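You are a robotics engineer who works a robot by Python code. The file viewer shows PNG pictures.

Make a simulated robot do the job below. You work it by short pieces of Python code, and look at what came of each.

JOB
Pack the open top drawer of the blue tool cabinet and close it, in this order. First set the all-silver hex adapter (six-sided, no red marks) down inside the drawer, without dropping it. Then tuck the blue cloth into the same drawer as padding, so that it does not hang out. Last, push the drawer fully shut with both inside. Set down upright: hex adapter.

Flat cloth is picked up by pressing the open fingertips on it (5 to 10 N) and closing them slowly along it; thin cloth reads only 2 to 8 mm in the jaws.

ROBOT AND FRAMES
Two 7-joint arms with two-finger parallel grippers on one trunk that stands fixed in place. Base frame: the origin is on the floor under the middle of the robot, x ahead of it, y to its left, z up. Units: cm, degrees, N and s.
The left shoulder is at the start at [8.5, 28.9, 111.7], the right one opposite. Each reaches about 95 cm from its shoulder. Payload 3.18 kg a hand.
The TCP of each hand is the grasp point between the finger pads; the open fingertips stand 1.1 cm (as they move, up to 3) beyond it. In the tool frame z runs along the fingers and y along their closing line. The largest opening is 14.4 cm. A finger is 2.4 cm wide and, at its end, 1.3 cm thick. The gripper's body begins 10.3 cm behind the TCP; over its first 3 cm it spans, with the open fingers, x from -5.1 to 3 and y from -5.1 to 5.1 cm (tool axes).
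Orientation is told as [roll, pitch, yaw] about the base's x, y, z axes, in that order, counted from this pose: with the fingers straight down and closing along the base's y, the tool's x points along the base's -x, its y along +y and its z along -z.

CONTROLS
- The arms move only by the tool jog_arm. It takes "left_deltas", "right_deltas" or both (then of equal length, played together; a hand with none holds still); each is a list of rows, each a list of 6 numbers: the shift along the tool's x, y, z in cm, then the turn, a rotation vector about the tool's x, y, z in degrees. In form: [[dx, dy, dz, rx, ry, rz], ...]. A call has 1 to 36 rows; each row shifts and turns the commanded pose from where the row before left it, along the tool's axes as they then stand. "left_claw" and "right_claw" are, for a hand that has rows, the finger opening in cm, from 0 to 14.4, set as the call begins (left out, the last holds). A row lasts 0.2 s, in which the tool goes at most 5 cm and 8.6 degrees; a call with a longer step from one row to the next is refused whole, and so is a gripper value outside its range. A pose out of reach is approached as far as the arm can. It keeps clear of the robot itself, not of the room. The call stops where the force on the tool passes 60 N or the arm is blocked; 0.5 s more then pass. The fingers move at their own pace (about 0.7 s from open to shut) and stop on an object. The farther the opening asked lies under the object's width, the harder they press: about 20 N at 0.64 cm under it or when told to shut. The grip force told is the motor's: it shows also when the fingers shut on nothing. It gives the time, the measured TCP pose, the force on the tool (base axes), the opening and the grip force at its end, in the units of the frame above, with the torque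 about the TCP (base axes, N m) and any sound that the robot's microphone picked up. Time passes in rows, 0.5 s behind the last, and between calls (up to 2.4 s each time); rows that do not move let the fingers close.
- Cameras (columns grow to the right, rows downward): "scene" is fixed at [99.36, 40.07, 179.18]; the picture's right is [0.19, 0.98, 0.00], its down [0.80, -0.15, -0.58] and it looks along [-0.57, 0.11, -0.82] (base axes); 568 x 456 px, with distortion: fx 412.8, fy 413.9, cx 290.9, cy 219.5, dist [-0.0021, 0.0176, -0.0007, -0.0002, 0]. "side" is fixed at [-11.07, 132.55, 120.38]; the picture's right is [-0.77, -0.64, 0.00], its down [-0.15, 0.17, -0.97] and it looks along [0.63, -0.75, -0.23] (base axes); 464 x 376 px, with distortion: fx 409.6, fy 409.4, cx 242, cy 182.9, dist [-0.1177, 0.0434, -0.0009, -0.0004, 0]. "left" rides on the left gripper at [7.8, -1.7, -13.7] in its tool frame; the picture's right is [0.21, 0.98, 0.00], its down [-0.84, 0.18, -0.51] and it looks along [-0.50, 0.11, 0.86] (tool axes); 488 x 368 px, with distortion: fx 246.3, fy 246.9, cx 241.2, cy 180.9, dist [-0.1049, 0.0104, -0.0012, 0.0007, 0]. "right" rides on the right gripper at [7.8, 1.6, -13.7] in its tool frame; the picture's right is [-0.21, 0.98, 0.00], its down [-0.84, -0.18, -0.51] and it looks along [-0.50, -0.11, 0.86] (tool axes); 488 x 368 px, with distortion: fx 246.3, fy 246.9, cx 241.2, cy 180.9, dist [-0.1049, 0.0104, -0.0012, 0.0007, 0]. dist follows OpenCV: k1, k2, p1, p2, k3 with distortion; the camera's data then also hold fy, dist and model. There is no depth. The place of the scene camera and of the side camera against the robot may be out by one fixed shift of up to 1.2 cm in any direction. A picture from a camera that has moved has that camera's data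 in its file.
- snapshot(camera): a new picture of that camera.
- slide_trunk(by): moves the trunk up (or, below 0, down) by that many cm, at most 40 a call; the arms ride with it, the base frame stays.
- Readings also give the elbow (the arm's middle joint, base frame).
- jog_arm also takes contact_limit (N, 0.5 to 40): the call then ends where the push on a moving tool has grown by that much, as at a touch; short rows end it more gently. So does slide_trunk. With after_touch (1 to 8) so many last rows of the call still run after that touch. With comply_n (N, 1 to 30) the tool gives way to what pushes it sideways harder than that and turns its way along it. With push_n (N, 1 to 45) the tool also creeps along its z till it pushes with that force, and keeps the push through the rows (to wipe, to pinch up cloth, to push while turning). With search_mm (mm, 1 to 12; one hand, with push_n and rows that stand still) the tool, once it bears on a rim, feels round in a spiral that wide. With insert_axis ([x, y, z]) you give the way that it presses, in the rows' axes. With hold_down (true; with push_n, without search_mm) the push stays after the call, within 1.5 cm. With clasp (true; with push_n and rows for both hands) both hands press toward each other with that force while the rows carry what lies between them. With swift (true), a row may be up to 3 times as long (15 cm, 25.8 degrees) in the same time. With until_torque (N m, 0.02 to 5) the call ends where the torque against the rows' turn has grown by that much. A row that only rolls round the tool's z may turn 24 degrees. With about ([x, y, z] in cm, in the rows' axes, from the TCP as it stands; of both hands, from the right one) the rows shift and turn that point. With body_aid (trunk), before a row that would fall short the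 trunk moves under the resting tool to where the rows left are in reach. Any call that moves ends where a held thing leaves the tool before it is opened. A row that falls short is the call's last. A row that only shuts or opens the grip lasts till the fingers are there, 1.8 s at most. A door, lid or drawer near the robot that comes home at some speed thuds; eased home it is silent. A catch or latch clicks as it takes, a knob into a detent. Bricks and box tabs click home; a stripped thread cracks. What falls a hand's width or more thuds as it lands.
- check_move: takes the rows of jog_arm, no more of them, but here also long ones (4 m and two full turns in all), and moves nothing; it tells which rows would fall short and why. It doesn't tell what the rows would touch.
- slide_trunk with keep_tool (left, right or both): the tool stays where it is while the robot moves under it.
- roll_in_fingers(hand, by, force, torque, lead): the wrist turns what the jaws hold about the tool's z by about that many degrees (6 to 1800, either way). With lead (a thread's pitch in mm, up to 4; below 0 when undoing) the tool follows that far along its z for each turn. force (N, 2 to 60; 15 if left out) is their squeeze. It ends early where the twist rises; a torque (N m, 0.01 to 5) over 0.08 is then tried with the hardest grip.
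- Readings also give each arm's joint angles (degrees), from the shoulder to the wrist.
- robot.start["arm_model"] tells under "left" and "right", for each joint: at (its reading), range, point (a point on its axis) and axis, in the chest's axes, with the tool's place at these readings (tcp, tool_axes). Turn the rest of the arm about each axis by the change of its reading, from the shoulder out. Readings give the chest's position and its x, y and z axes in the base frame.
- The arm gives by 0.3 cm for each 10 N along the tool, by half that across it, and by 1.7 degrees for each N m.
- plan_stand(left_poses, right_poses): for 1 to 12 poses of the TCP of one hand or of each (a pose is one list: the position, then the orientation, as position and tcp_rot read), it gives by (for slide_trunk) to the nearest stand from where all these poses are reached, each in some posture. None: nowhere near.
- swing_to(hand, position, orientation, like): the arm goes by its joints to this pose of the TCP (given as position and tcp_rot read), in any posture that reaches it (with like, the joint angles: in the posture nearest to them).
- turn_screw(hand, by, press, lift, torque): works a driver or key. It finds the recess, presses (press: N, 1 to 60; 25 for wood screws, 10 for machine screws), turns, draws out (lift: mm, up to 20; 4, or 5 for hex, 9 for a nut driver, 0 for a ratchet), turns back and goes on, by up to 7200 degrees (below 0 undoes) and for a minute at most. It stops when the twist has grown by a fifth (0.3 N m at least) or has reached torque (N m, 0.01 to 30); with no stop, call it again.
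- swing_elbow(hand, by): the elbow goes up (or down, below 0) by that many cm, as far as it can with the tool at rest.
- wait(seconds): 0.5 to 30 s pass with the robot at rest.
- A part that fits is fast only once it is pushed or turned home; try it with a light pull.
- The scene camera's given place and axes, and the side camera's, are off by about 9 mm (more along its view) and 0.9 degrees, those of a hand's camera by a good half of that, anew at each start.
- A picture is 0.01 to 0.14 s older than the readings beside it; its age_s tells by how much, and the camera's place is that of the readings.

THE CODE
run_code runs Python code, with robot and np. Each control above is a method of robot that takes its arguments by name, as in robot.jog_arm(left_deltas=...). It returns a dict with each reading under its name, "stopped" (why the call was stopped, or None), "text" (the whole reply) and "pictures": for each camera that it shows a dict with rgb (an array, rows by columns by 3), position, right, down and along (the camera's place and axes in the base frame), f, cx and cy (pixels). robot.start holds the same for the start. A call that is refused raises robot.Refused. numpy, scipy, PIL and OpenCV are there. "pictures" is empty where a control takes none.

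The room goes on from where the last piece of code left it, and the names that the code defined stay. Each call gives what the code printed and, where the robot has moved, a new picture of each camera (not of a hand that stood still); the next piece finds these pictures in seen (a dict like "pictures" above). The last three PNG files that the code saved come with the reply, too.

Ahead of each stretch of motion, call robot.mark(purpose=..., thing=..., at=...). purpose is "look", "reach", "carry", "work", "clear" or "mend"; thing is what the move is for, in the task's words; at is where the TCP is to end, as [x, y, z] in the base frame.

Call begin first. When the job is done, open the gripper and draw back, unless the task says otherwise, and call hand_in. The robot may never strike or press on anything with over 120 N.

Request:
begin()

```text
The code runs in /workdir/runs/start0.
time_s: 0.0
left_position: [39.11, 56.32, 126.04]
left_tcp_rot: [0.0, -0.1, 0.2]
left_force: [-0.1, -0.7, -0.8]
left_moment: [0.0, -0.02, -0.01]
left_finger_gap: 14.39
left_finger_force: 0.1
left_joint angles: [17.8, 138.0, 4.7, 82.0, -94.2, 136.5, 126.7]
left_elbow: [7.79, 52.85, 139.14]
right_position: [41.4, 5.75, 117.15]
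right_tcp_rot: [0.1, 0.0, 0.0]
right_force: [-1.0, 0.3, -0.4]
right_moment: [0.0, 0.01, 0.01]
right_finger_gap: 14.35
right_finger_force: 0.1
right_joint angles: [139.6, 1.8, -86.2, 82.6, -93.0, 122.4, -137.0]
right_elbow: [36.35, -26.7, 135.17]
trunk travel left (down, up): [-20.0, 16.9]
chest position: [6.58, 0.06, 112.07]
chest axes: [[0.9856, 0.0004, -0.1691], [-0.0004, 1.0, 0.0], [0.1691, 0.0001, 0.9856]]
at 0 s; pictures: scene, right, left, side
```

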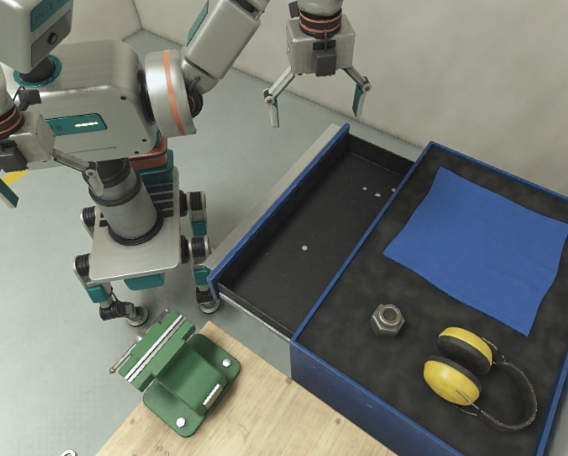

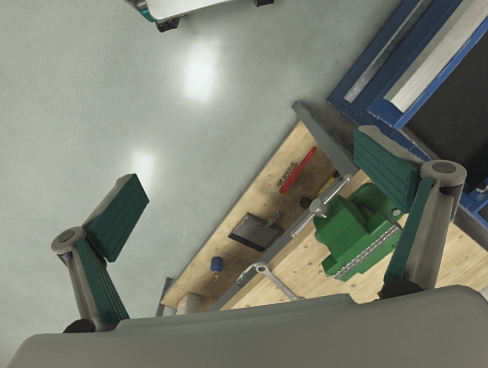

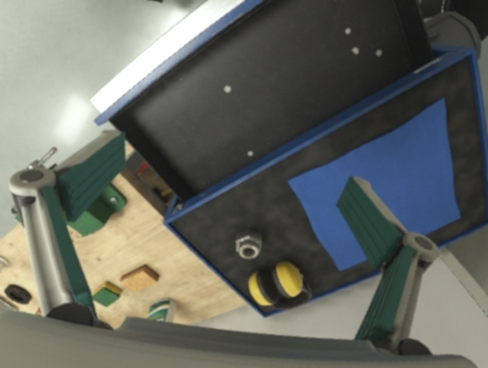

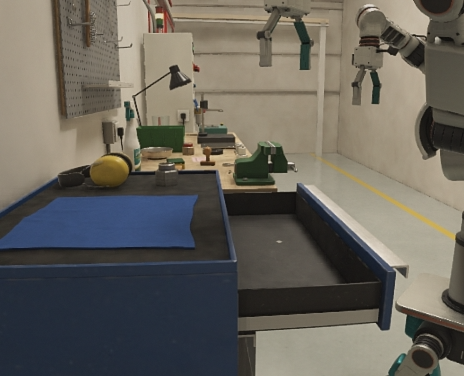

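```python
import numpy as np, cv2
from PIL import Image
S=robot.start
print(S.keys())
for k,v in S['pictures'].items():
    print(k,{a:b for a,b in v.items() if a!='rgb'})
print(S['arm_model'])
def big(p,name,box=None,s=3):
    im=Image.fromarray(p['rgb'])
    if box: im=im.crop(box)
    im=im.resize((im.width*s,im.height*s),Image.BICUBIC); im.save(name)
big(S['pictures']['scene'],'a.png',(180,100,568,456),3)
big(S['pictures']['side'],'b.png',(0,120,464,376),3)
big(S['pictures']['left'],'c.png',None,3)
```

```text
dict_keys(['stopped', 'text', 'time_s', 'left_position', 'left_tcp_rot', 'left_force', 'left_moment', 'left_finger_gap', 'left_finger_force', 'left_joint angles', 'left_elbow', 'right_position', 'right_tcp_rot', 'right_force', 'right_moment', 'right_finger_gap', 'right_finger_force', 'right_joint angles', 'right_elbow', 'trunk travel left (down, up)', 'chest position', 'chest axes', 'pictures', 'arm_model'])
scene {'position': array([ 99.36,  40.07, 179.18]), 'right': array([0.1899, 0.9818, 0.    ]), 'down': array([ 0.8003, -0.1548, -0.5793]), 'along': array([-0.5687,  0.11  , -0.8151]), 'f': 412.8, 'cx': 290.9, 'cy': 219.5, 'fy': 413.9, 'dist': array([-0.0021,  0.0176, -0.0007, -0.0002,  0.    ]), 'model': 'radial', 'age_s': 0.031}
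right {'position': array([ 33.81,   7.35, 130.96]), 'right': array([2.092e-01, 9.778e-01, 2.000e-04]), 'down': array([ 0.8427, -0.1804,  0.5073]), 'along': array([ 0.4961, -0.1059, -0.8618]), 'f': 246.3, 'cx': 241.2, 'cy': 180.9, 'fy': 246.9, 'dist': array([-0.1049,  0.0104, -0.0012,  0.0007,  0.    ]), 'model': 'radial', 'age_s': 0.039}
left {'position': array([ 31.44,  54.49, 139.84]), 'right': array([-0.2111,  0.9775,  0.0016]), 'down': array([0.8423, 0.1811, 0.5077]), 'along': array([ 0.496 ,  0.1085, -0.8615]), 'f': 246.3, 'cx': 241.2, 'cy': 180.9, 'fy': 246.9, 'dist': array([-0.1049,  0.0104, -0.0012,  0.0007,  0.    ]), 'model': 'radial', 'age_s': 0.017}
side {'position': array([-11.07, 132.55, 120.38]), 'right': array([-0.7652, -0.6438,  0.    ]), 'down': array([-0.1464,  0.174 , -0.9738]), 'along': array([ 0.627 , -0.7451, -0.2274]), 'f': 409.6, 'cx': 242.0, 'cy': 182.9, 'fy': 409.4, 'dist': array([-0.1177,  0.0434, -0.0009, -0.0004,  0.    ]), 'model': 'radial', 'age_s': 0.043}
{'left': {'at': [17.79, 137.99, 4.68, 82.0, -94.17, 136.46, 126.73], 'range': [[-66.0, 170.0], [-23.0, 147.0], [-147.0, 147.0], [2.0, 144.0], [-164.0, 164.0], [-164.0, 164.0], [-172.0, 172.0]], 'point': [[2.0, 21.56, 0.0], [2.0, 28.86, 0.0], [-0.48, 36.17, 7.73], [-3.35, 53.03, 26.87], [5.13, 55.48, 33.76], [25.51, 56.24, 44.08], [26.44, 56.24, 38.66]], 'axis': [[0.0, -1.0, 0.0], [0.9522, 0.0, 0.3055], [0.227, -0.6692, -0.7076], [0.2814, 0.7406, -0.6102], [-0.8917, -0.0332, -0.4515], [-0.77, 0.5163, 0.3749], [-0.1699, -0.0002, 0.9855]], 'slides': [False, False, False, False, False, False, False], 'tcp': [29.77, 56.25, 19.34], 'tool_axes': [[-0.9855, -0.002, -0.1699], [-0.0021, 1.0, -0.0001], [0.1699, 0.0002, -0.9855]]}, 'right': {'at': [139.57, 1.8, -86.22, 82.63, -93.03, 122.43, -137.0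], 'range': [[-66.0, 170.0], [-23.0, 147.0], [-147.0, 147.0], [2.0, 144.0], [-164.0, 164.0], [-164.0, 164.0], [-172.0, 172.0]], 'point': [[2.0, -21.56, 0.0], [2.0, -28.86, 0.0], [9.08, -29.2, 8.31], [25.51, -26.88, 27.9], [28.1, -16.79, 31.99], [29.33, 5.72, 35.73], [30.26, 5.72, 30.31]], 'axis': [[0.0, -1.0, 0.0], [0.7611, 0.0, -0.6486], [0.6483, -0.0314, 0.7608], [-0.7608, -0.0658, 0.6456], [0.0535, 0.9851, 0.1635], [-0.4977, 0.6332, -0.5928], [0.1691, 0.0001, -0.9856]], 'slides': [False, False, False, False, False, False, False], 'tcp': [33.57, 5.72, 10.99], 'tool_axes': [[-0.9856, -0.0003, -0.1691], [-0.0003, 1.0, 0.0001], [0.1691, 0.0001, -0.9856]]}}
at 0 s; pictures: a.png, b.png, c.png
```

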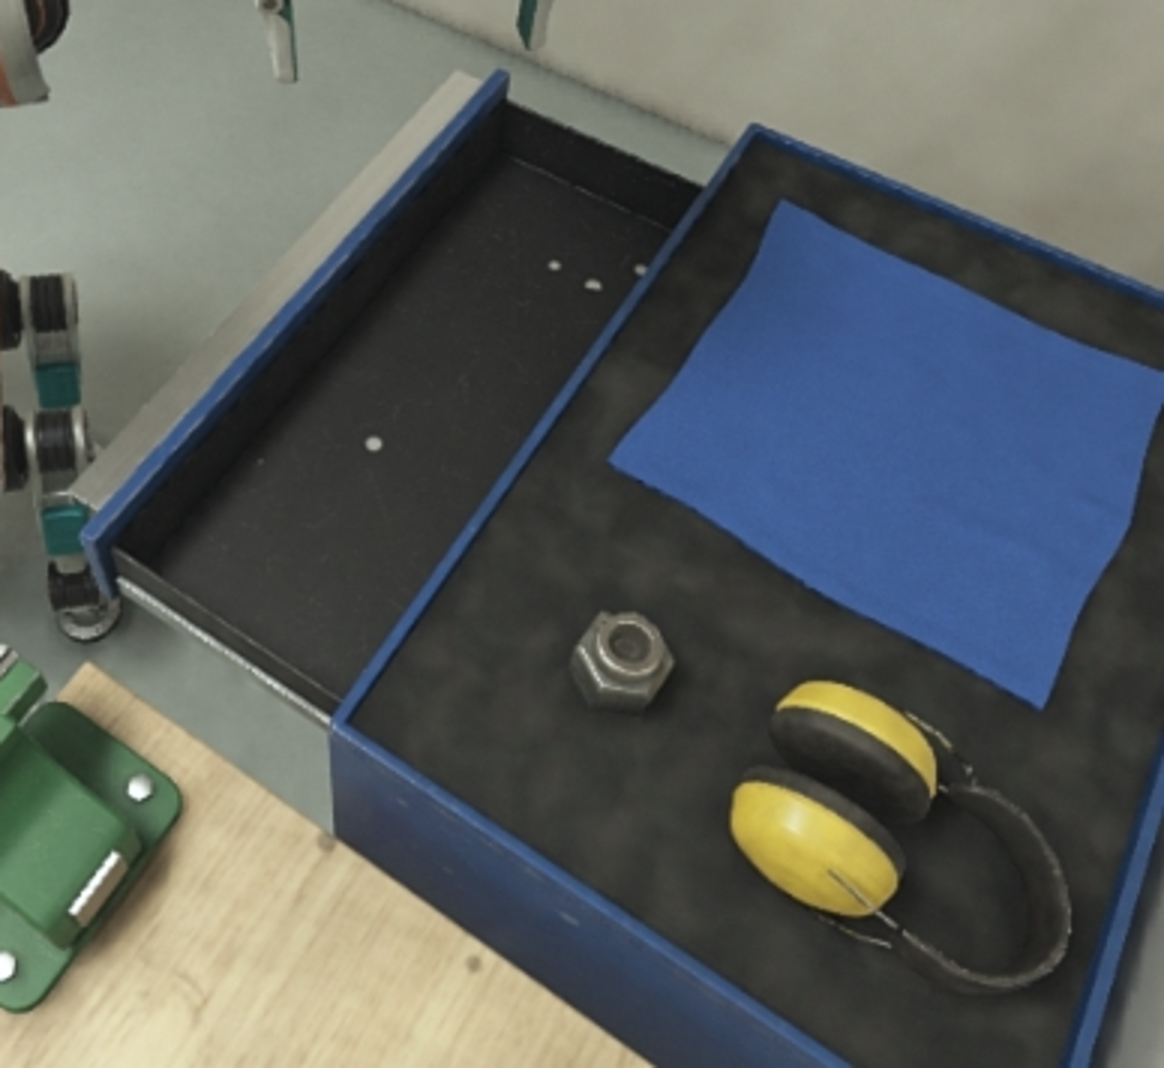

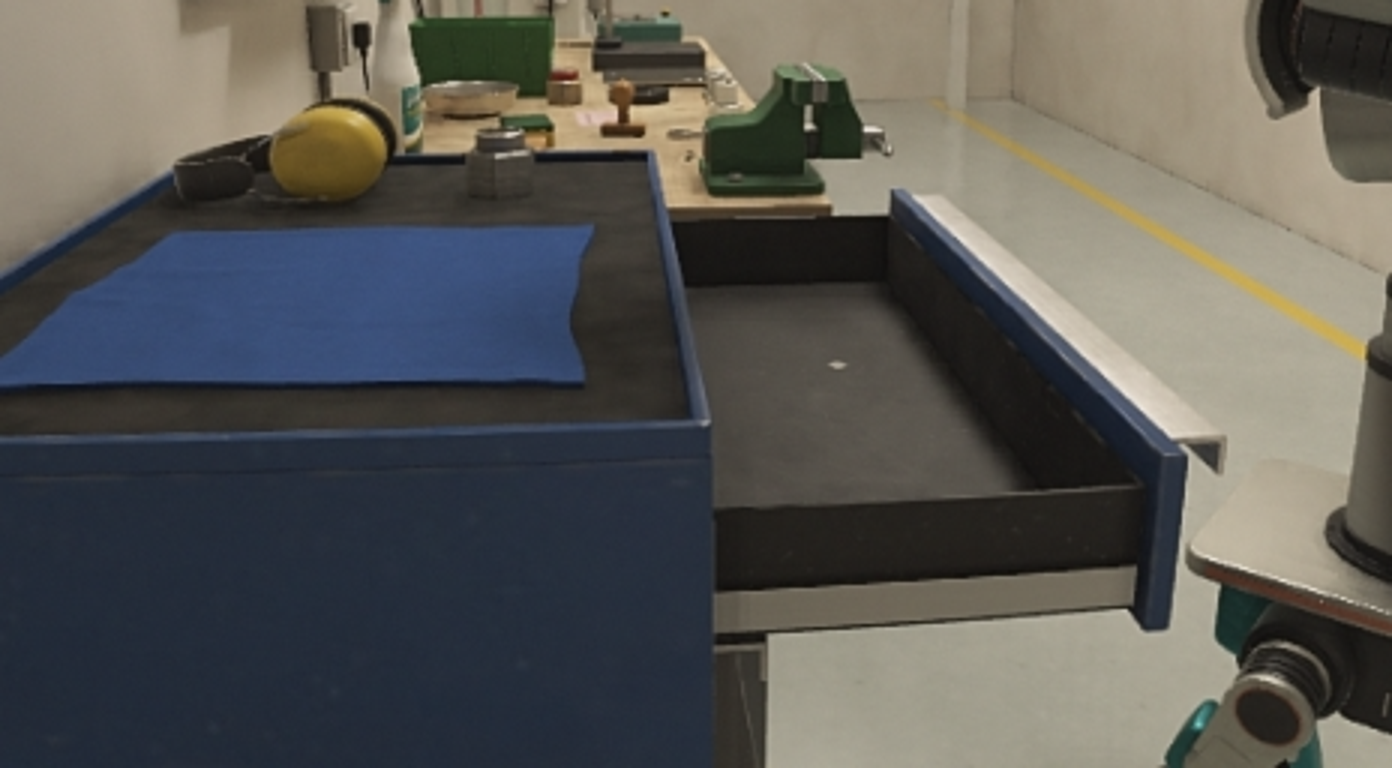

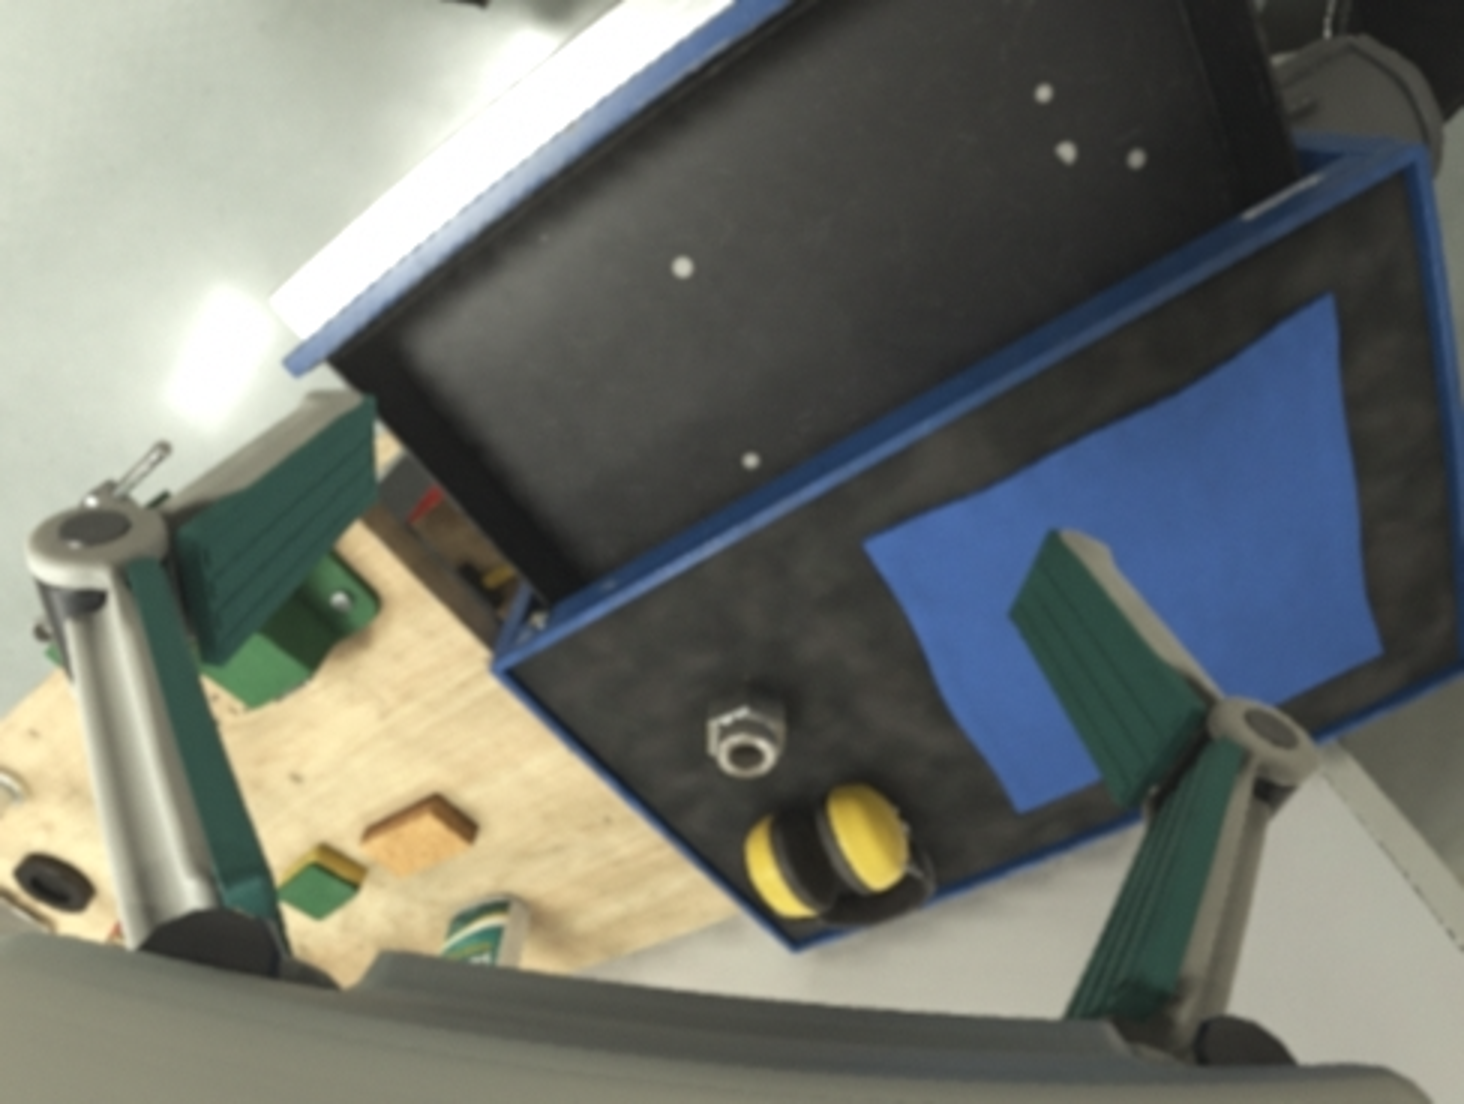

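```python
def ray(p,u,v):
    K=np.array([[p['f'],0,p['cx']],[0,p.get('fy',p['f']),p['cy']],[0,0,1]])
    n=cv2.undistortPointsIter(np.array([[[u,v]]],float),K,np.array(p['dist'],float),None,None,(3,100,1e-9))[0,0]
    d=n[0]*np.array(p['right'])+n[1]*np.array(p['down'])+np.array(p['along'])
    return np.array(p['position'],float),d/np.linalg.norm(d)
def proj(p,X):
    X=np.atleast_2d(X)-p['position']
    c=np.stack([X@p['right'],X@p['down'],X@p['along']],1)
    K=np.array([[p['f'],0,p['cx']],[0,p.get('fy',p['f']),p['cy']],[0,0,1]])
    return cv2.projectPoints(c,np.zeros(3),np.zeros(3),K,np.array(p['dist'],float))[0][:,0]
def tri(rs):
    A=np.zeros((3,3));b=np.zeros(3)
    for o,d in rs:
        M=np.eye(3)-np.outer(d,d);A+=M;b+=M@o
    X=np.linalg.solve(A,b)
    return X,[round(float(np.linalg.norm(np.cross(X-o,d))),2) for o,d in rs]
def onz(p,u,v,z):
    o,d=ray(p,u,v);return o+d*(z-o[2])/d[2]
def un(xy,off=(0,0),s=3): return (off[0]+(xy[0]+.5)/s-.5,off[1]+(xy[1]+.5)/s-.5)
P0=S['pictures']
offs={'scene':(180,100),'side':(0,120),'left':(0,0)}
pts={
'cabFR':dict(scene=(337,720),side=(652,153),left=(497,667)),
'cabFL':dict(scene=(755,125),side=(708,422),left=(1424,150)),
'clA':dict(scene=(610,461),side=(594,226),left=(864,544)),
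'clB':dict(scene=(783,200),side=(584,382),left=(1334,293)),
'clD':dict(scene=(1043,709),side=(176,233),left=(1022,812)),
'drR':dict(scene=(88,535),side=(897,190),left=(290,365)),
'drL':dict(scene=(503,72),side=(1175,450)),
'dot':dict(scene=(374,443),side=(838,365),left=(682,267)),
'dot2':dict(scene=(554,265),left=(1044,93)),
'dot3':dict(scene=(593,285),left=(1066,152)),
'dot4':dict(scene=(640,269),left=(1136,158)),
'ad':dict(scene=(626,640),side=(501,132),left=(746,757)),
'hL':dict(scene=(457,71),side=(1224,437)),
'hR':dict(scene=(68,493),side=(940,195),left=(270,300)),
}
np.set_printoptions(precision=2,suppress=True)
for k,v in pts.items():
    rs={c:ray(P0[c],*un(xy,offs[c])) for c,xy in v.items()}
    print(k,*tri(list(rs.values())), '| scene+left',tri([rs['scene'],rs['left']]) if 'left' in rs else '')
big(P0['scene'],'a.png',(355,290,425,350),12)
big(P0['side'],'b.png',(135,145,205,205),12)
big(P0['left'],'c.png',(215,215,285,275),12)
```

```text
cabFR [71.22 45.61 96.23] [0.23, 0.45, 0.51] | scene+left (array([71.  , 45.47, 96.31]), [0.31, 0.31])
cabFL [22.72 94.16 97.27] [1.03, 0.5, 0.82] | scene+left (array([21.63, 95.97, 95.01]), [0.46, 0.46])
clA [54.9  69.93 96.24] [0.58, 0.19, 0.59] | scene+left (array([54.89, 70.08, 95.8 ]), [0.54, 0.54])
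clB [31.65 93.42 96.64] [0.99, 0.51, 0.76] | scene+left (array([31.06, 94.9 , 94.78]), [0.48, 0.48])
clD [78.91 92.44 96.27] [0.95, 0.84, 0.32] | scene+left (array([79.37, 93.37, 95.57]), [0.33, 0.33])
drR [51.91 29.6  92.6 ] [0.22, 1.1, 1.11] | scene+left (array([51.37, 29.26, 92.46]), [0.55, 0.55])
drL [ 7.84 75.18 93.72] [0.14, 0.14] | scene+left 
dot [42.2  54.32 83.51] [0.52, 0.55, 0.99] | scene+left (array([41.83, 54.23, 82.83]), [0.7, 0.7])
dot2 [24.34 76.72 81.87] [0.71, 0.71] | scene+left (array([24.34, 76.72, 81.87]), [0.71, 0.71])
dot3 [27.54 79.85 81.74] [0.72, 0.72] | scene+left (array([27.54, 79.85, 81.74]), [0.72, 0.72])
dot4 [26.46 85.24 81.66] [0.7, 0.7] | scene+left (array([26.46, 85.24, 81.66]), [0.7, 0.7])
ad [ 71.22  65.09 101.18] [0.28, 0.12, 0.32] | scene+left (array([ 71.17,  65.02, 101.35]), [0.29, 0.29])
hL [ 6.58 70.83 93.31] [0.04, 0.04] | scene+left 
hR [47.75 28.34 92.5 ] [0.16, 1.05, 1.07] | scene+left (array([47.2 , 27.99, 92.27]), [0.52, 0.52])
at 0 s; pictures: a.png, b.png, c.png
```

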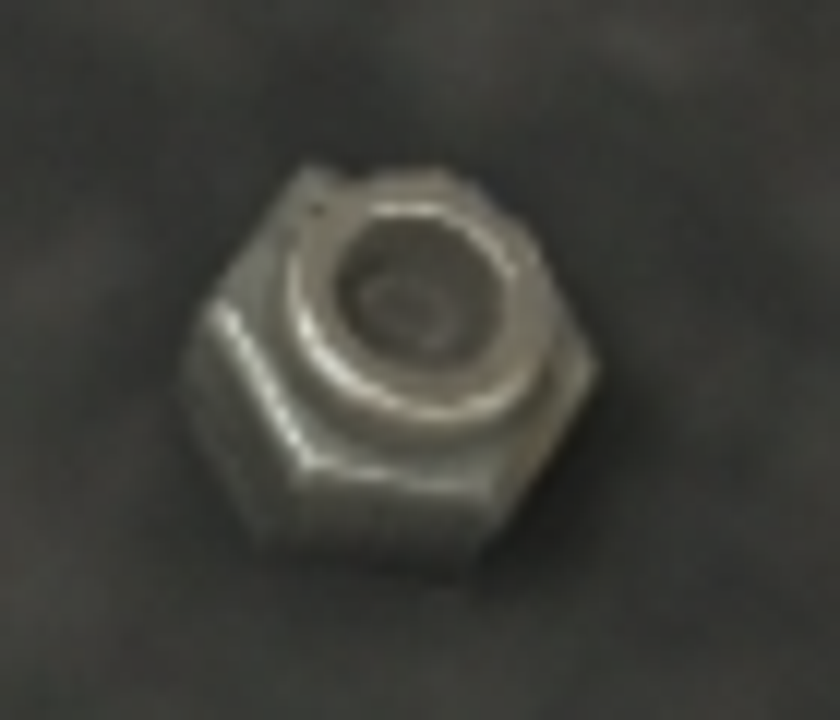

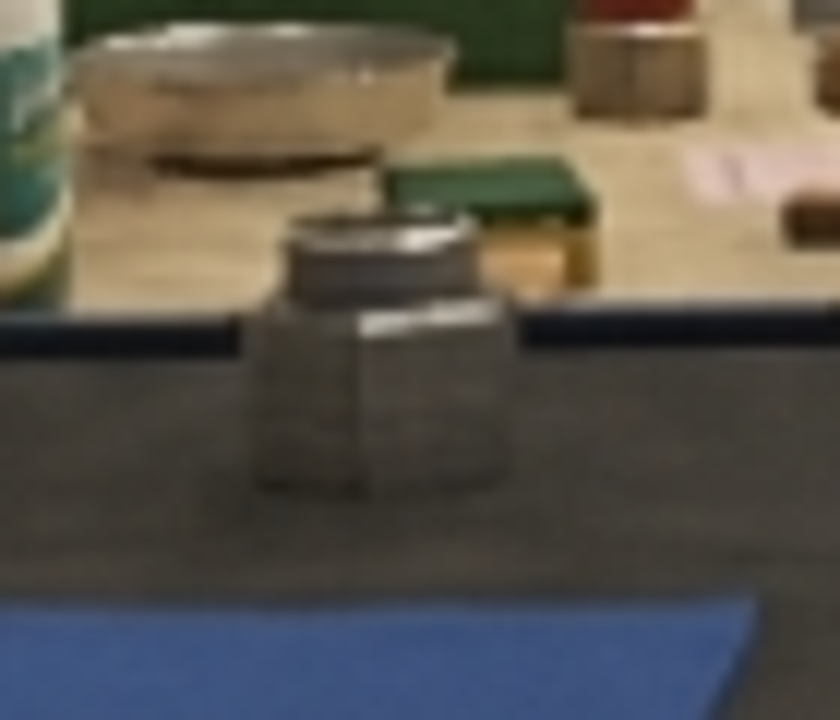

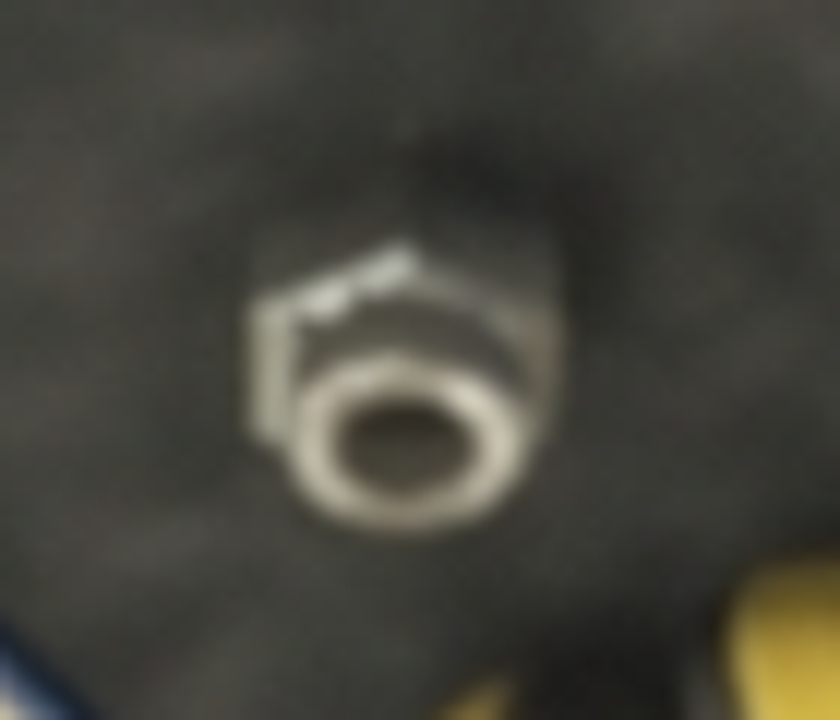

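```python
from scipy.spatial.transform import Rotation as Rot
R0=np.diag([-1.,1,-1])
def Rof(rpy): return Rot.from_euler('xyz',rpy,degrees=True).as_matrix()@R0
def rpyof(R): return Rot.from_matrix(R@R0.T).as_euler('xyz',degrees=True)
def tips(r,h):
    R=Rof(r[h+'_tcp_rot']);p=np.array(r[h+'_position']);g=r[h+'_finger_gap']/2
    return np.array([p+R@np.array([x,s*(g+y),1.1]) for s in(-1,1) for x,y in((-1.2,0),(1.2,0),(1.2,1.3),(-1.2,1.3))])
def overlay(p,X,name,box,s):
    im=np.array(Image.fromarray(p['rgb']).crop(box).resize(((box[2]-box[0])*s,(box[3]-box[1])*s),Image.BICUBIC))
    for u,v in proj(p,X):
        cv2.circle(im,(int(round((u-box[0]+.5)*s-.5)),int(round((v-box[1]+.5)*s-.5))),2,(255,0,0),-1)
    Image.fromarray(im).save(name)
T=np.vstack([tips(S,'left'),tips(S,'right')])
overlay(P0['scene'],T,'a.png',(250,60,390,140),8)
overlay(P0['side'],T,'b.png',(245,20,395,120),8)
overlay(P0['left'],tips(S,'left'),'c.png',(60,100,420,260),4)
print(proj(P0['scene'],T),proj(P0['side'],T))
```

```text
[[278.77 128.99]
 [276.58 120.63]
 [269.97 121.51]
 [272.05 129.9 ]
 [351.53 119.12]
 [348.17 111.08]
 [354.5  110.24]
 [357.96 118.24]
 [ 21.6  206.68]
 [ 23.83 197.  ]
 [ 16.71 197.99]
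 [ 14.35 207.71]
 [ 99.4  195.54]
 [100.29 186.24]
 [107.04 185.29]
 [106.27 194.55]] [[304.31  68.04]
 [313.39  67.83]
 [316.25  68.07]
 [307.23  68.27]
 [267.25  65.18]
 [276.91  64.83]
 [273.12  64.54]
 [263.41  64.9 ]
 [377.29 102.21]
 [384.2  102.46]
 [385.64 102.39]
 [378.77 102.14]
 [359.31 103.03]
 [366.67 103.3 ]
 [364.92 103.39]
 [357.51 103.11]]
at 0 s; pictures: a.png, b.png, c.png
```

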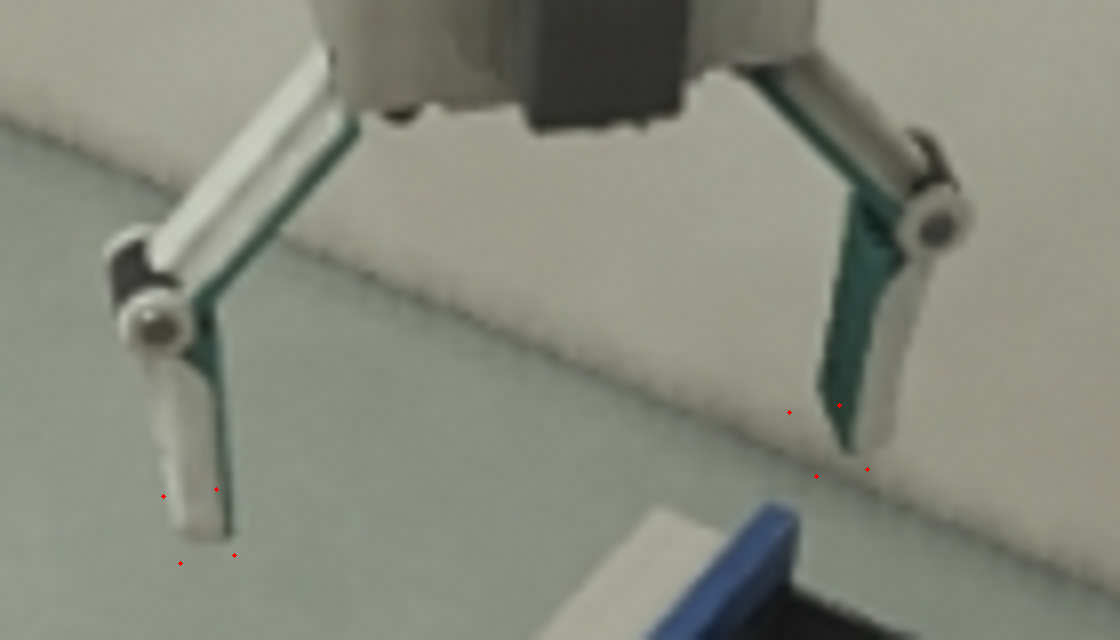

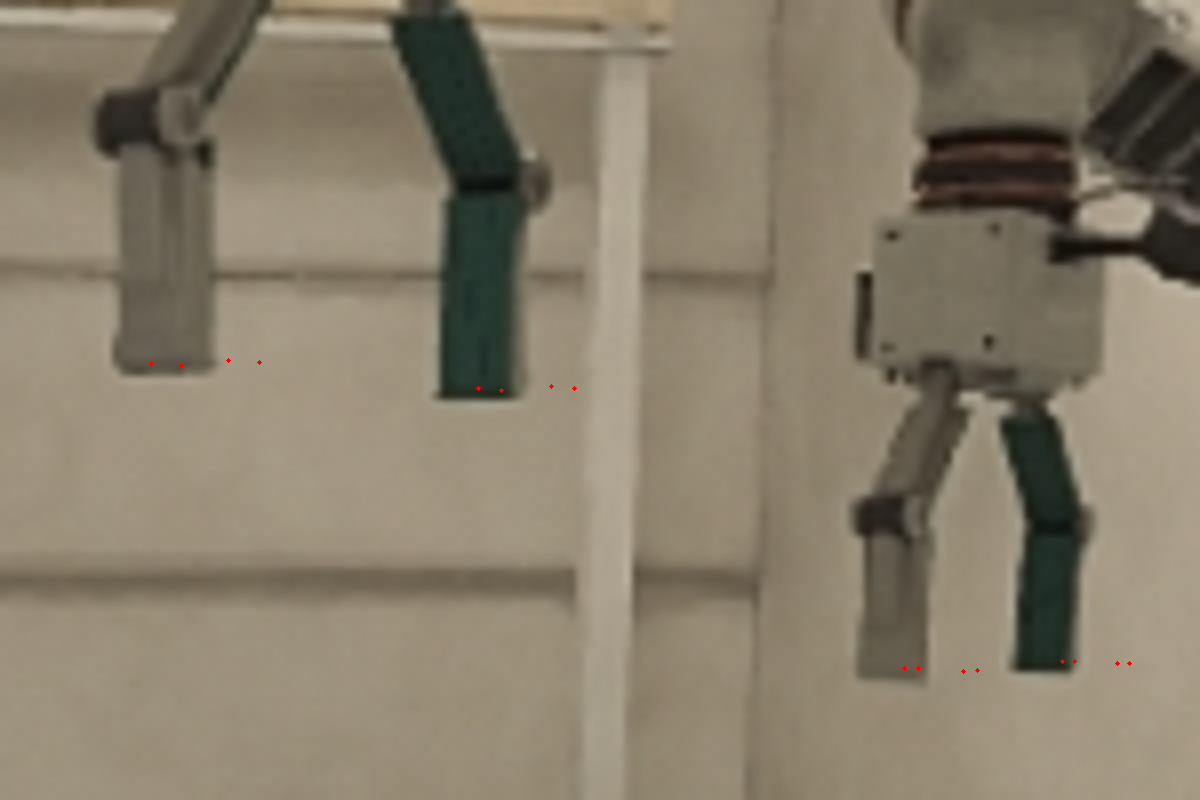

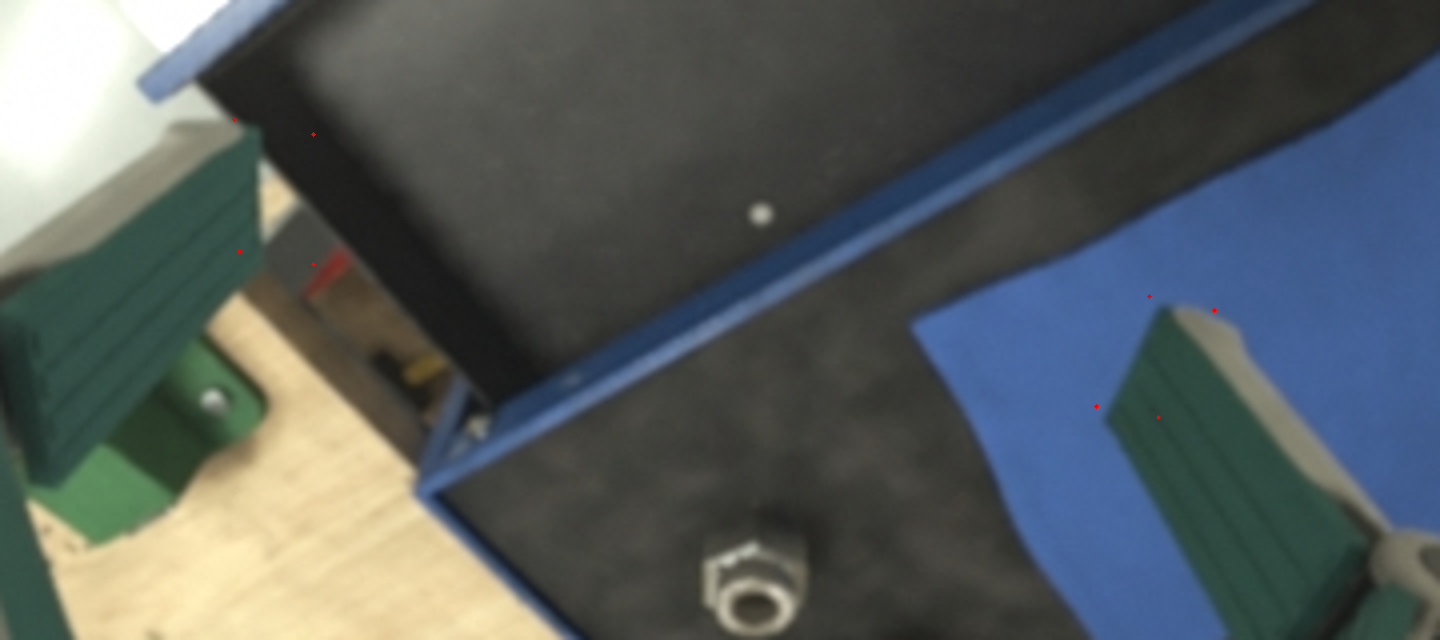

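```python
from scipy.optimize import least_squares
def adj(p,d):
    q=dict(p);M=np.array([p['right'],p['down'],p['along']]).T
    M2=M@Rot.from_rotvec(np.radians(d[3:6])).as_matrix()
    q['position']=np.array(p['position'])+M@d[:3];q['right'],q['down'],q['along']=M2.T
    return q
obs=[]
for k,v in pts.items():
    for c,xy in v.items():
        obs.append((k,c,np.array(un(xy,offs[c])),2.0 if k in('drR','drL','hL','hR') else 0.7))
names=list(pts)
X0=np.array([tri([ray(P0[c],*un(xy,offs[c])) for c,xy in pts[k].items()])[0] for k in names])
tobs=[('left','scene',-1.2,-1,0,un((231,537),(250,60),8)),('left','scene',-1.2,1,0,un((850,452),(250,60),8)),('left','scene',1.2,1,0,un((818,388),(250,60),8)),
('left','side',-1.2,-1,0,un((438,398),(245,20),8)),('left','side',1.2,-1,0,un((517,398),(245,20),8)),('left','side',0,1,.6,un((165,372),(245,20),8)),
('right','side',-1.2,-1,0,un((1013,669),(245,20),8)),('right','side',1.2,-1,0,un((1073,670),(245,20),8)),('right','side',0,1,.6,un((892,678),(245,20),8)),
('left','left',1.2,-1,0,un((260,130),(60,100),4)),('left','left',-1.2,-1,0,un((260,255),(60,100),4)),('left','left',1.2,1,0,un((1168,307),(60,100),4)),('left','left',-1.2,1,0,un((1106,418),(60,100),4))]
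cams=['scene','side','left']
def res(x):
    D={c:x[6*i:6*i+6] for i,c in enumerate(cams)};g,tz=x[18:20];X=dict(zip(names,x[20:].reshape(-1,3)))
    C={c:adj(P0[c],D[c]) for c in cams};r=[]
    for c in cams:
        sp,sr=(0.3,0.35) if c=='left' else (0.8,0.6)
        r+=list(D[c][:3]/sp)+list(D[c][3:]/sr)
    r+=[(g-7.4)/.5,(tz-1.1)/.2]
    for k,c,uv,s in obs: r+=list((proj(C[c],X[k])[0]-uv)/s)
    for h,c,tx,s,e,uv in tobs:
        Pt=np.array(S[h+'_position'])+Rof(S[h+'_tcp_rot'])@np.array([tx,s*(g+e),tz])
        r+=list((proj(C[c],Pt)[0]-uv)/1.0)
    for a,b in(('cabFR','cabFL'),('clA','clB'),('clA','clD'),('drR','drL'),('dot','dot2'),('dot','dot3'),('dot','dot4'),('hL','hR')):
        r.append((X[a][2]-X[b][2])/.15)
    return np.array(r)
sol=least_squares(res,np.r_[np.zeros(18),7.4,1.1,X0.ravel()])
print(sol.cost,sol.x[:18].reshape(3,6),sol.x[18:20])
X=dict(zip(names,sol.x[20:].reshape(-1,3)))
for k in X:print(k,X[k])
CD={c:sol.x[6*i:6*i+6] for i,c in enumerate(cams)}
C0={c:adj(P0[c],CD[c]) for c in cams}
v=X['cabFL']-X['cabFR'];print(np.degrees(np.arctan2(v[1],v[0])),np.linalg.norm(v))
v=X['drL']-X['drR'];print(np.degrees(np.arctan2(v[1],v[0])),np.linalg.norm(v))
```

```text
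21.035930429484917 [[ 1.25  0.17  1.4   0.17 -1.09 -0.26]
 [-0.1   0.72 -1.98  0.48  0.48  0.36]
 [ 0.3   0.    0.46 -0.22 -0.06 -0.08]] [7.48 0.83]
cabFR [70.68 45.64 96.79]
cabFL [22.6  93.49 96.87]
clA [54.6  69.55 96.49]
clB [31.55 92.8  96.44]
clD [78.25 92.06 96.55]
drR [51.51 29.45 92.77]
drL [ 6.93 74.04 92.78]
dot [41.93 53.97 83.46]
dot2 [24.98 75.5  83.47]
dot3 [28.09 78.49 83.46]
dot4 [27.08 83.61 83.47]
ad [ 70.66  64.86 101.67]
hL [ 5.63 69.77 92.42]
hR [47.37 28.09 92.43]
135.12984346363604 67.82860572276905
134.98874004506217 63.053025917424925
at 0 s; pictures: none, as the robot has not moved
```

```python
O=np.array([70.68,45.64,0]);U=np.array([-.7071,.7071,0]);W=np.array([.7071,.7071,0]);Z=np.array([0,0,1.])
def cab(P): P=np.array(P)-O;return np.array([P@U,P@W,P@Z])
def base(u,w,z): return O+u*U+w*W+z*Z
for k in X:print(k,cab(X[k]))
# hex top corners in scene
sc=C0['scene'];sd=C0['side'];lf=C0['left']
for z in (100,100.3):
    H=np.array([onz(sc,*un(xy,(355,290),12),z) for xy in((310,162),(212,305),(308,468),(497,490),(602,365))])
    print(H, np.linalg.norm(np.diff(H,axis=0),axis=1), np.degrees(np.arctan2(np.diff(H,axis=0)[:,1],np.diff(H,axis=0)[:,0])))
    print('centre',(H[0]+H[3])/2,(H[1]+H[4])/2)
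H=np.array([onz(lf,*un(xy,(215,215),12),100.1) for xy in((255,440),(252,305),(408,245),(560,315))]);print(H,np.linalg.norm(np.diff(H,axis=0),axis=1), np.degrees(np.arctan2(np.diff(H,axis=0)[:,1],np.diff(H,axis=0)[:,0])))
# side heights
def atdist(p,uv,P):
    o,d=ray(p,*uv);t=np.linalg.norm((P-o)[:2])/np.linalg.norm(d[:2]);return o+t*d
c=X['ad']
for xy in((380,225),(245,310),(520,305),(255,478),(510,470)): print(atdist(sd,un(xy,(135,145),12),c))
# drawer
def onu(p,uv,u):
    o,d=ray(p,*uv);t=(u-(o-O)@U)/(d@U);return o+t*d
print('floor corner far side',cab(onz(sc,*un((505,152),(180,100)),83.46)),cab(onz(sc,*un((668,230),(180,100)),83.46)))
print('floor corner bench side',cab(onz(sd,*un((888,282),(0,120)),83.46)),cab(onz(sd,*un((690,287),(0,120)),83.46)))
for xy in((888,216),(675,221)):print('wall top',cab(onu(sd,un(xy,(0,120)),3.5)))
for xy in((1143,486),(716,508),(1135,607),(1165,630),(1145,628),(1184,452),(1160,452),(1224,437),(1222,472),(710,455),(710,422)):print(xy,cab(onu(sd,un(xy,(0,120)),64.5)),cab(onu(sd,un(xy,(0,120)),65.5)))
print('cloth C',cab(onz(lf,*un((1382,652)),96.5)))
print('back',cab(onz(lf,*un((795,950)),96.8)))
print('muffs',[cab(onz(sc,*un(xy,(180,100)),101)) for xy in((772,720),(732,810),(830,682))])
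```

```text
cabFR [ 0.   -0.   96.79]
cabFL [67.83 -0.16 96.87]
clA [28.28  5.54 96.49]
clB [61.01  5.68 96.44]
clD [27.47 38.18 96.55]
drR [  2.11 -25.01  92.77]
drL [ 65.16 -24.99  92.78]
dot [ 26.22 -14.44  83.46]
dot2 [ 53.43 -11.2   83.47]
dot3 [53.34 -6.89 83.46]
dot4 [57.68 -3.98 83.47]
ad [ 13.61  13.58 101.67]
hL [ 63.06 -28.94  92.42]
hR [  4.08 -28.89  92.43]
[[ 67.63  64.38 100.  ]
 [ 69.78  62.03 100.  ]
 [ 72.75  62.75 100.  ]
 [ 73.65  65.64 100.  ]
 [ 71.94  68.01 100.  ]] [3.19 3.06 3.03 2.92] [-47.57  13.78  72.64 125.91]
centre [ 70.64  65.01 100.  ] [ 70.86  65.02 100.  ]
[[ 67.76  64.29 100.3 ]
 [ 69.9   61.95 100.3 ]
 [ 72.85  62.67 100.3 ]
 [ 73.75  65.55 100.3 ]
 [ 72.04  67.91 100.3 ]] [3.17 3.04 3.02 2.91] [-47.57  13.78  72.64 125.91]
centre [ 70.75  64.92 100.3 ] [ 70.97  64.93 100.3 ]
[[ 72.78  62.5  100.1 ]
 [ 69.36  61.75 100.1 ]
 [ 67.32  64.19 100.1 ]
 [ 68.43  67.3  100.1 ]] [3.5  3.18 3.3 ] [-167.6   129.9    70.46]
[ 70.81  65.05 101.64]
[72.71 67.4  99.87]
[68.86 62.77 99.74]
[72.69 67.37 96.08]
[69.1  63.04 96.  ]
floor corner far side [ 64.21 -23.09  83.46] [63.94 -3.97 83.46]
floor corner bench side [  3.53 -23.69  83.46] [ 2.98 -3.49 83.46]
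wall top [  3.5  -23.51  90.4 ]
wall top [ 3.5  -2.05 90.49]
(1143, 486) [ 64.5 -23.7  90.5] [ 65.5  -23.21  91.03]
(716, 508) [64.5  -0.82 90.68] [65.5  -0.74 91.2 ]
(1135, 607) [ 64.5  -23.93  83.15] [ 65.5  -23.44  83.8 ]
(1165, 630) [ 64.5  -25.87  81.51] [ 65.5  -25.34  82.19]
(1145, 628) [ 64.5  -24.66  81.75] [ 65.5  -24.15  82.43]
(1184, 452) [ 64.5  -25.86  92.34] [ 65.5  -25.33  92.83]
(1160, 452) [ 64.5  -24.48  92.43] [ 65.5  -23.98  92.92]
(1224, 437) [ 64.5  -28.08  93.06] [ 65.5  -27.52  93.53]
(1222, 472) [ 64.5  -28.19  91.  ] [ 65.5  -27.62  91.52]
(710, 455) [64.5  -0.54 93.64] [65.5  -0.46 94.11]
(710, 422) [64.5  -0.55 95.44] [65.5  -0.48 95.87]
cloth C [60.2  38.45 96.5 ]
back [-0.24 45.91 96.8 ]
muffs [array([ 14.35,  23.43, 101.  ]), array([  7.81,  23.68, 101.  ]), array([ 18.77,  25.47, 101.  ])]
at 0 s; pictures: none, as the robot has not moved
```

```python
def pose(P,rpy): return [float(x) for x in list(P)+list(rpy)]
AD=np.array([70.7,64.95,100.0])
tests={
'ad12':[pose(AD,[0,0,12])],
'ad-48':[pose(AD,[0,0,-48])],
'ad72':[pose(AD,[0,0,72])],
'ad12up':[pose(AD+[0,0,6],[0,0,12]),pose(AD,[0,0,12])],
'place':[pose(base(14,-12,87.2),[0,0,12])],
'clothC':[pose(base(44,22,98),[0,0,45])],
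'cloth18':[pose(base(44,18,98),[0,0,45])],
'cloth15':[pose(base(44,15,98),[0,0,45])],
'cloth12':[pose(base(44,12,98),[0,0,45])],
'clothup':[pose(base(44,-10,120),[0,0,45])],
'clothin':[pose(base(44,-12,88),[0,0,45])],
}
for k,v in tests.items():
    try:
        r=robot.plan_stand(left_poses=v);print(k,r['text'])
    except Exception as e: print(k,e)
def rowto(p0,Ra,p1,Rb):
    return list(Ra.T@(np.array(p1)-p0))+list(np.degrees(Rot.from_matrix(Ra.T@Rb).as_rotvec()))
p0=np.array(S['left_position']);Ra=Rof(S['left_tcp_rot'])
for k in('ad12','ad72','clothC','cloth15'):
    v=tests[k][0]
    print(k,robot.check_move(left_deltas=[[float(x) for x in rowto(p0,Ra,v[:3],Rof(v[3:]))]])['text'])
```

```text
ad12 by: None
ad-48 by: None
ad72 by: None
ad12up by: None
place by: 0.0
clothC by: None
cloth18 by: None
cloth15 by: None
cloth12 by: None
clothup by: 10.0
clothin by: 0.0
ad12 left hand would fall short: row 1 (row 1: joint 2 at its end (1 is at the shoulder); short by 4.6 cm and 1.0 degrees; the last pose is in reach with the trunk moved by -15.0 cm; with body_aid the robot looks for a place from which the rows are in reach)
ad72 left hand would fall short: row 1 (row 1: joint 1, 2 at its end (1 is at the shoulder); short by 4.6 cm and 8.0 degrees; the last pose is in reach with the trunk moved by -15.0 cm; with body_aid the robot looks for a place from which the rows are in reach)
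clothC left hand would fall short: row 1 (row 1: the arm is stretched; short by 13.9 cm and 13.0 degrees; no clear posture reaches the last pose from here; with body_aid the robot looks for a place from which the rows are in reach)
cloth15 left hand would fall short: row 1 (row 1: the arm is stretched; short by 3.7 cm and 4.0 degrees; no clear posture reaches the last pose from here; it does with the tool turned by [30.0, 0.0, 0.0] degrees about the base axes; with body_aid the robot looks for a place from which the rows are in reach)
at 0 s; pictures: scene, side
```

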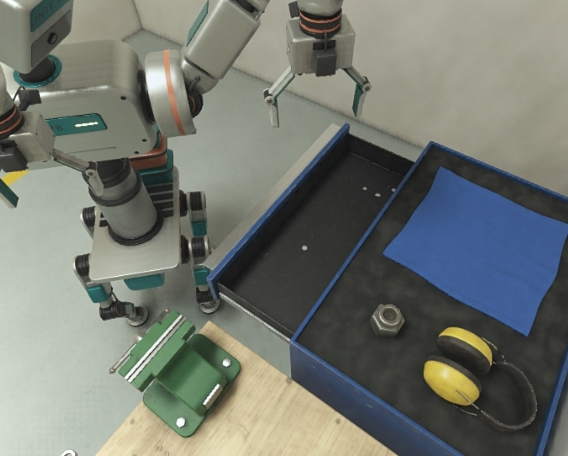

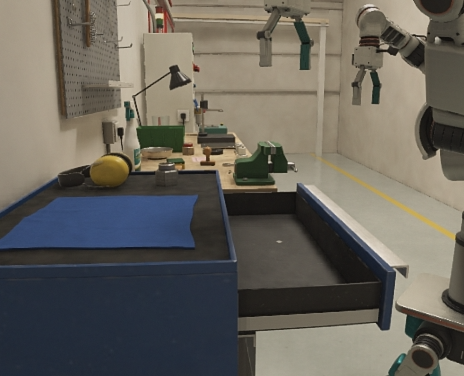

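```python
AM=S['arm_model']['left']
def fk(q,r=S,h='left',full=False):
    m=S['arm_model'][h];R=np.eye(3);t=np.zeros(3);P=[]
    for i in range(7):
        a=np.array(m['axis'][i]);p=np.array(m['point'][i]);P.append(R@p+t)
        Ri=Rot.from_rotvec(a/np.linalg.norm(a)*np.radians(q[i]-m['at'][i])).as_matrix()
        t=t+R@(p-Ri@p);R=R@Ri
    Cm=np.array(r['chest axes']).T;c=np.array(r['chest position'])
    pos=c+Cm@(R@np.array(m['tcp'])+t);Rt=Cm@R@np.array(m['tool_axes']).T
    if full:return pos,Rt,np.array([c+Cm@x for x in P])
    return pos,Rt
print(fk(AM['at'],full=True))
lo,hi=np.array(AM['range']).T
def ik(P,R,q0,r=S,w=0.003):
    def f(q):
        p,Rt=fk(q,r);return np.r_[p-P,np.degrees(Rot.from_matrix(R.T@Rt).as_rotvec())*.5,w*(q-q0)]
    s=least_squares(f,np.clip(q0,lo+2.1,hi-2.1),bounds=(lo+2,hi-2));return s.x,np.linalg.norm(s.fun[:6])
def Rty(yaw,tilt): # fingers lean outward (toward heading yaw) by tilt, about the closing axis
    return Rof([0,-tilt,yaw])
print(Rty(12,20)[:,2])
q0=np.array(AM['at'])
def chk(wps,r=S):
    p=np.array(r['left_position']);R=Rof(r['left_tcp_rot']);rows=[]
    for P,Rb in wps:
        rows.append([float(x) for x in rowto(p,R,P,Rb)]);p=np.array(P);R=Rb
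    return robot.check_move(left_deltas=rows)['text']
for t in(10,15,20,25,30):
    print('ad',t,ik(AD,Rty(12,t),q0),chk([(AD+[-3,-1,9],Rty(12,t)),(AD,Rty(12,t))]))
for w,t in((12,10),(15,15),(18,20),(18,25),(22,30),(22,35)):
    P=base(43,w,98.5)
    print('cl',w,t,ik(P,Rty(45,t),q0),chk([(P+[-3,-3,9],Rty(45,t)),(P,Rty(45,t))]))
big(P0['right'],'a.png',(290,0,488,200),5)
```

```text
(array([ 39.17,  56.32, 126.1 ]), array([[-1., -0.,  0.],
       [-0.,  1.,  0.],
       [-0.,  0., -1.]]), array([[  8.54,  21.62, 111.73],
       [  8.54,  28.92, 111.73],
       [  7.4 ,  36.23, 119.77],
       [  7.8 ,  53.09, 139.12],
       [ 17.32,  55.55, 144.48],
       [ 39.15,  56.31, 151.2 ],
       [ 39.15,  56.31, 145.7 ]]))
[ 0.33  0.07 -0.94]
ad 10 (array([-51.54, 140.85,  28.14,  32.67, -69.8 ,  93.96, 144.11]), np.float64(0.005537051288952207)) every row is in reach
ad 15 (array([-44.86, 135.78,  28.38,  46.07, -71.49,  82.76, 154.22]), np.float64(0.0025547172701086964)) every row is in reach
ad 20 (array([-40.09, 131.49,  28.37,  55.69, -74.25,  74.04, 162.2 ]), np.float64(0.002242047905581663)) every row is in reach
ad 25 (array([-36.27, 127.53,  28.18,  63.55, -77.95,  66.59, 169.42]), np.float64(0.0025621717191764075)) every row is in reach
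ad 30 (array([-27.76, 134.76,   6.28,  70.24, -55.31,  47.96, 170.  ]), np.float64(0.009151429308514964)) every row is in reach
cl 12 10 (array([-17.55, 112.22,  10.93,  53.48, -94.27,  93.59, 167.68]), np.float64(0.0023646614642412462)) every row is in reach
cl 15 15 (array([-22.41, 113.06,  13.48,  50.  , -90.81,  86.65, 168.87]), np.float64(0.0027698760992954908)) every row is in reach
cl 18 20 (array([-27.74, 114.06,  16.  ,  46.06, -86.77,  79.67, 169.66]), np.float64(0.0032662476059752425)) every row is in reach
cl 18 25 (array([ -64.  ,   99.7 ,   87.77,   55.03, -132.27,   95.03,  170.  ]), np.float64(0.2022122378345804)) every row is in reach
cl 22 30 (array([-28.18, 124.34, -11.93,  47.17, -48.2 ,  54.07, 170.  ]), np.float64(0.01265019483413959)) every row is in reach
cl 22 35 (array([ -64.  ,  102.59,   84.52,   47.19, -124.17,   80.52,  170.  ]), np.float64(1.9153192345359957)) left hand would fall short: row 2 (row 2: joint 1, 7 at its end (1 is at the shoulder); short by 7.6 cm and 1.0 degrees; another posture of the arm reaches the last pose; with body_aid the robot looks for a place from which the rows are in reach)
at 0 s; pictures: scene, side, a.png
```

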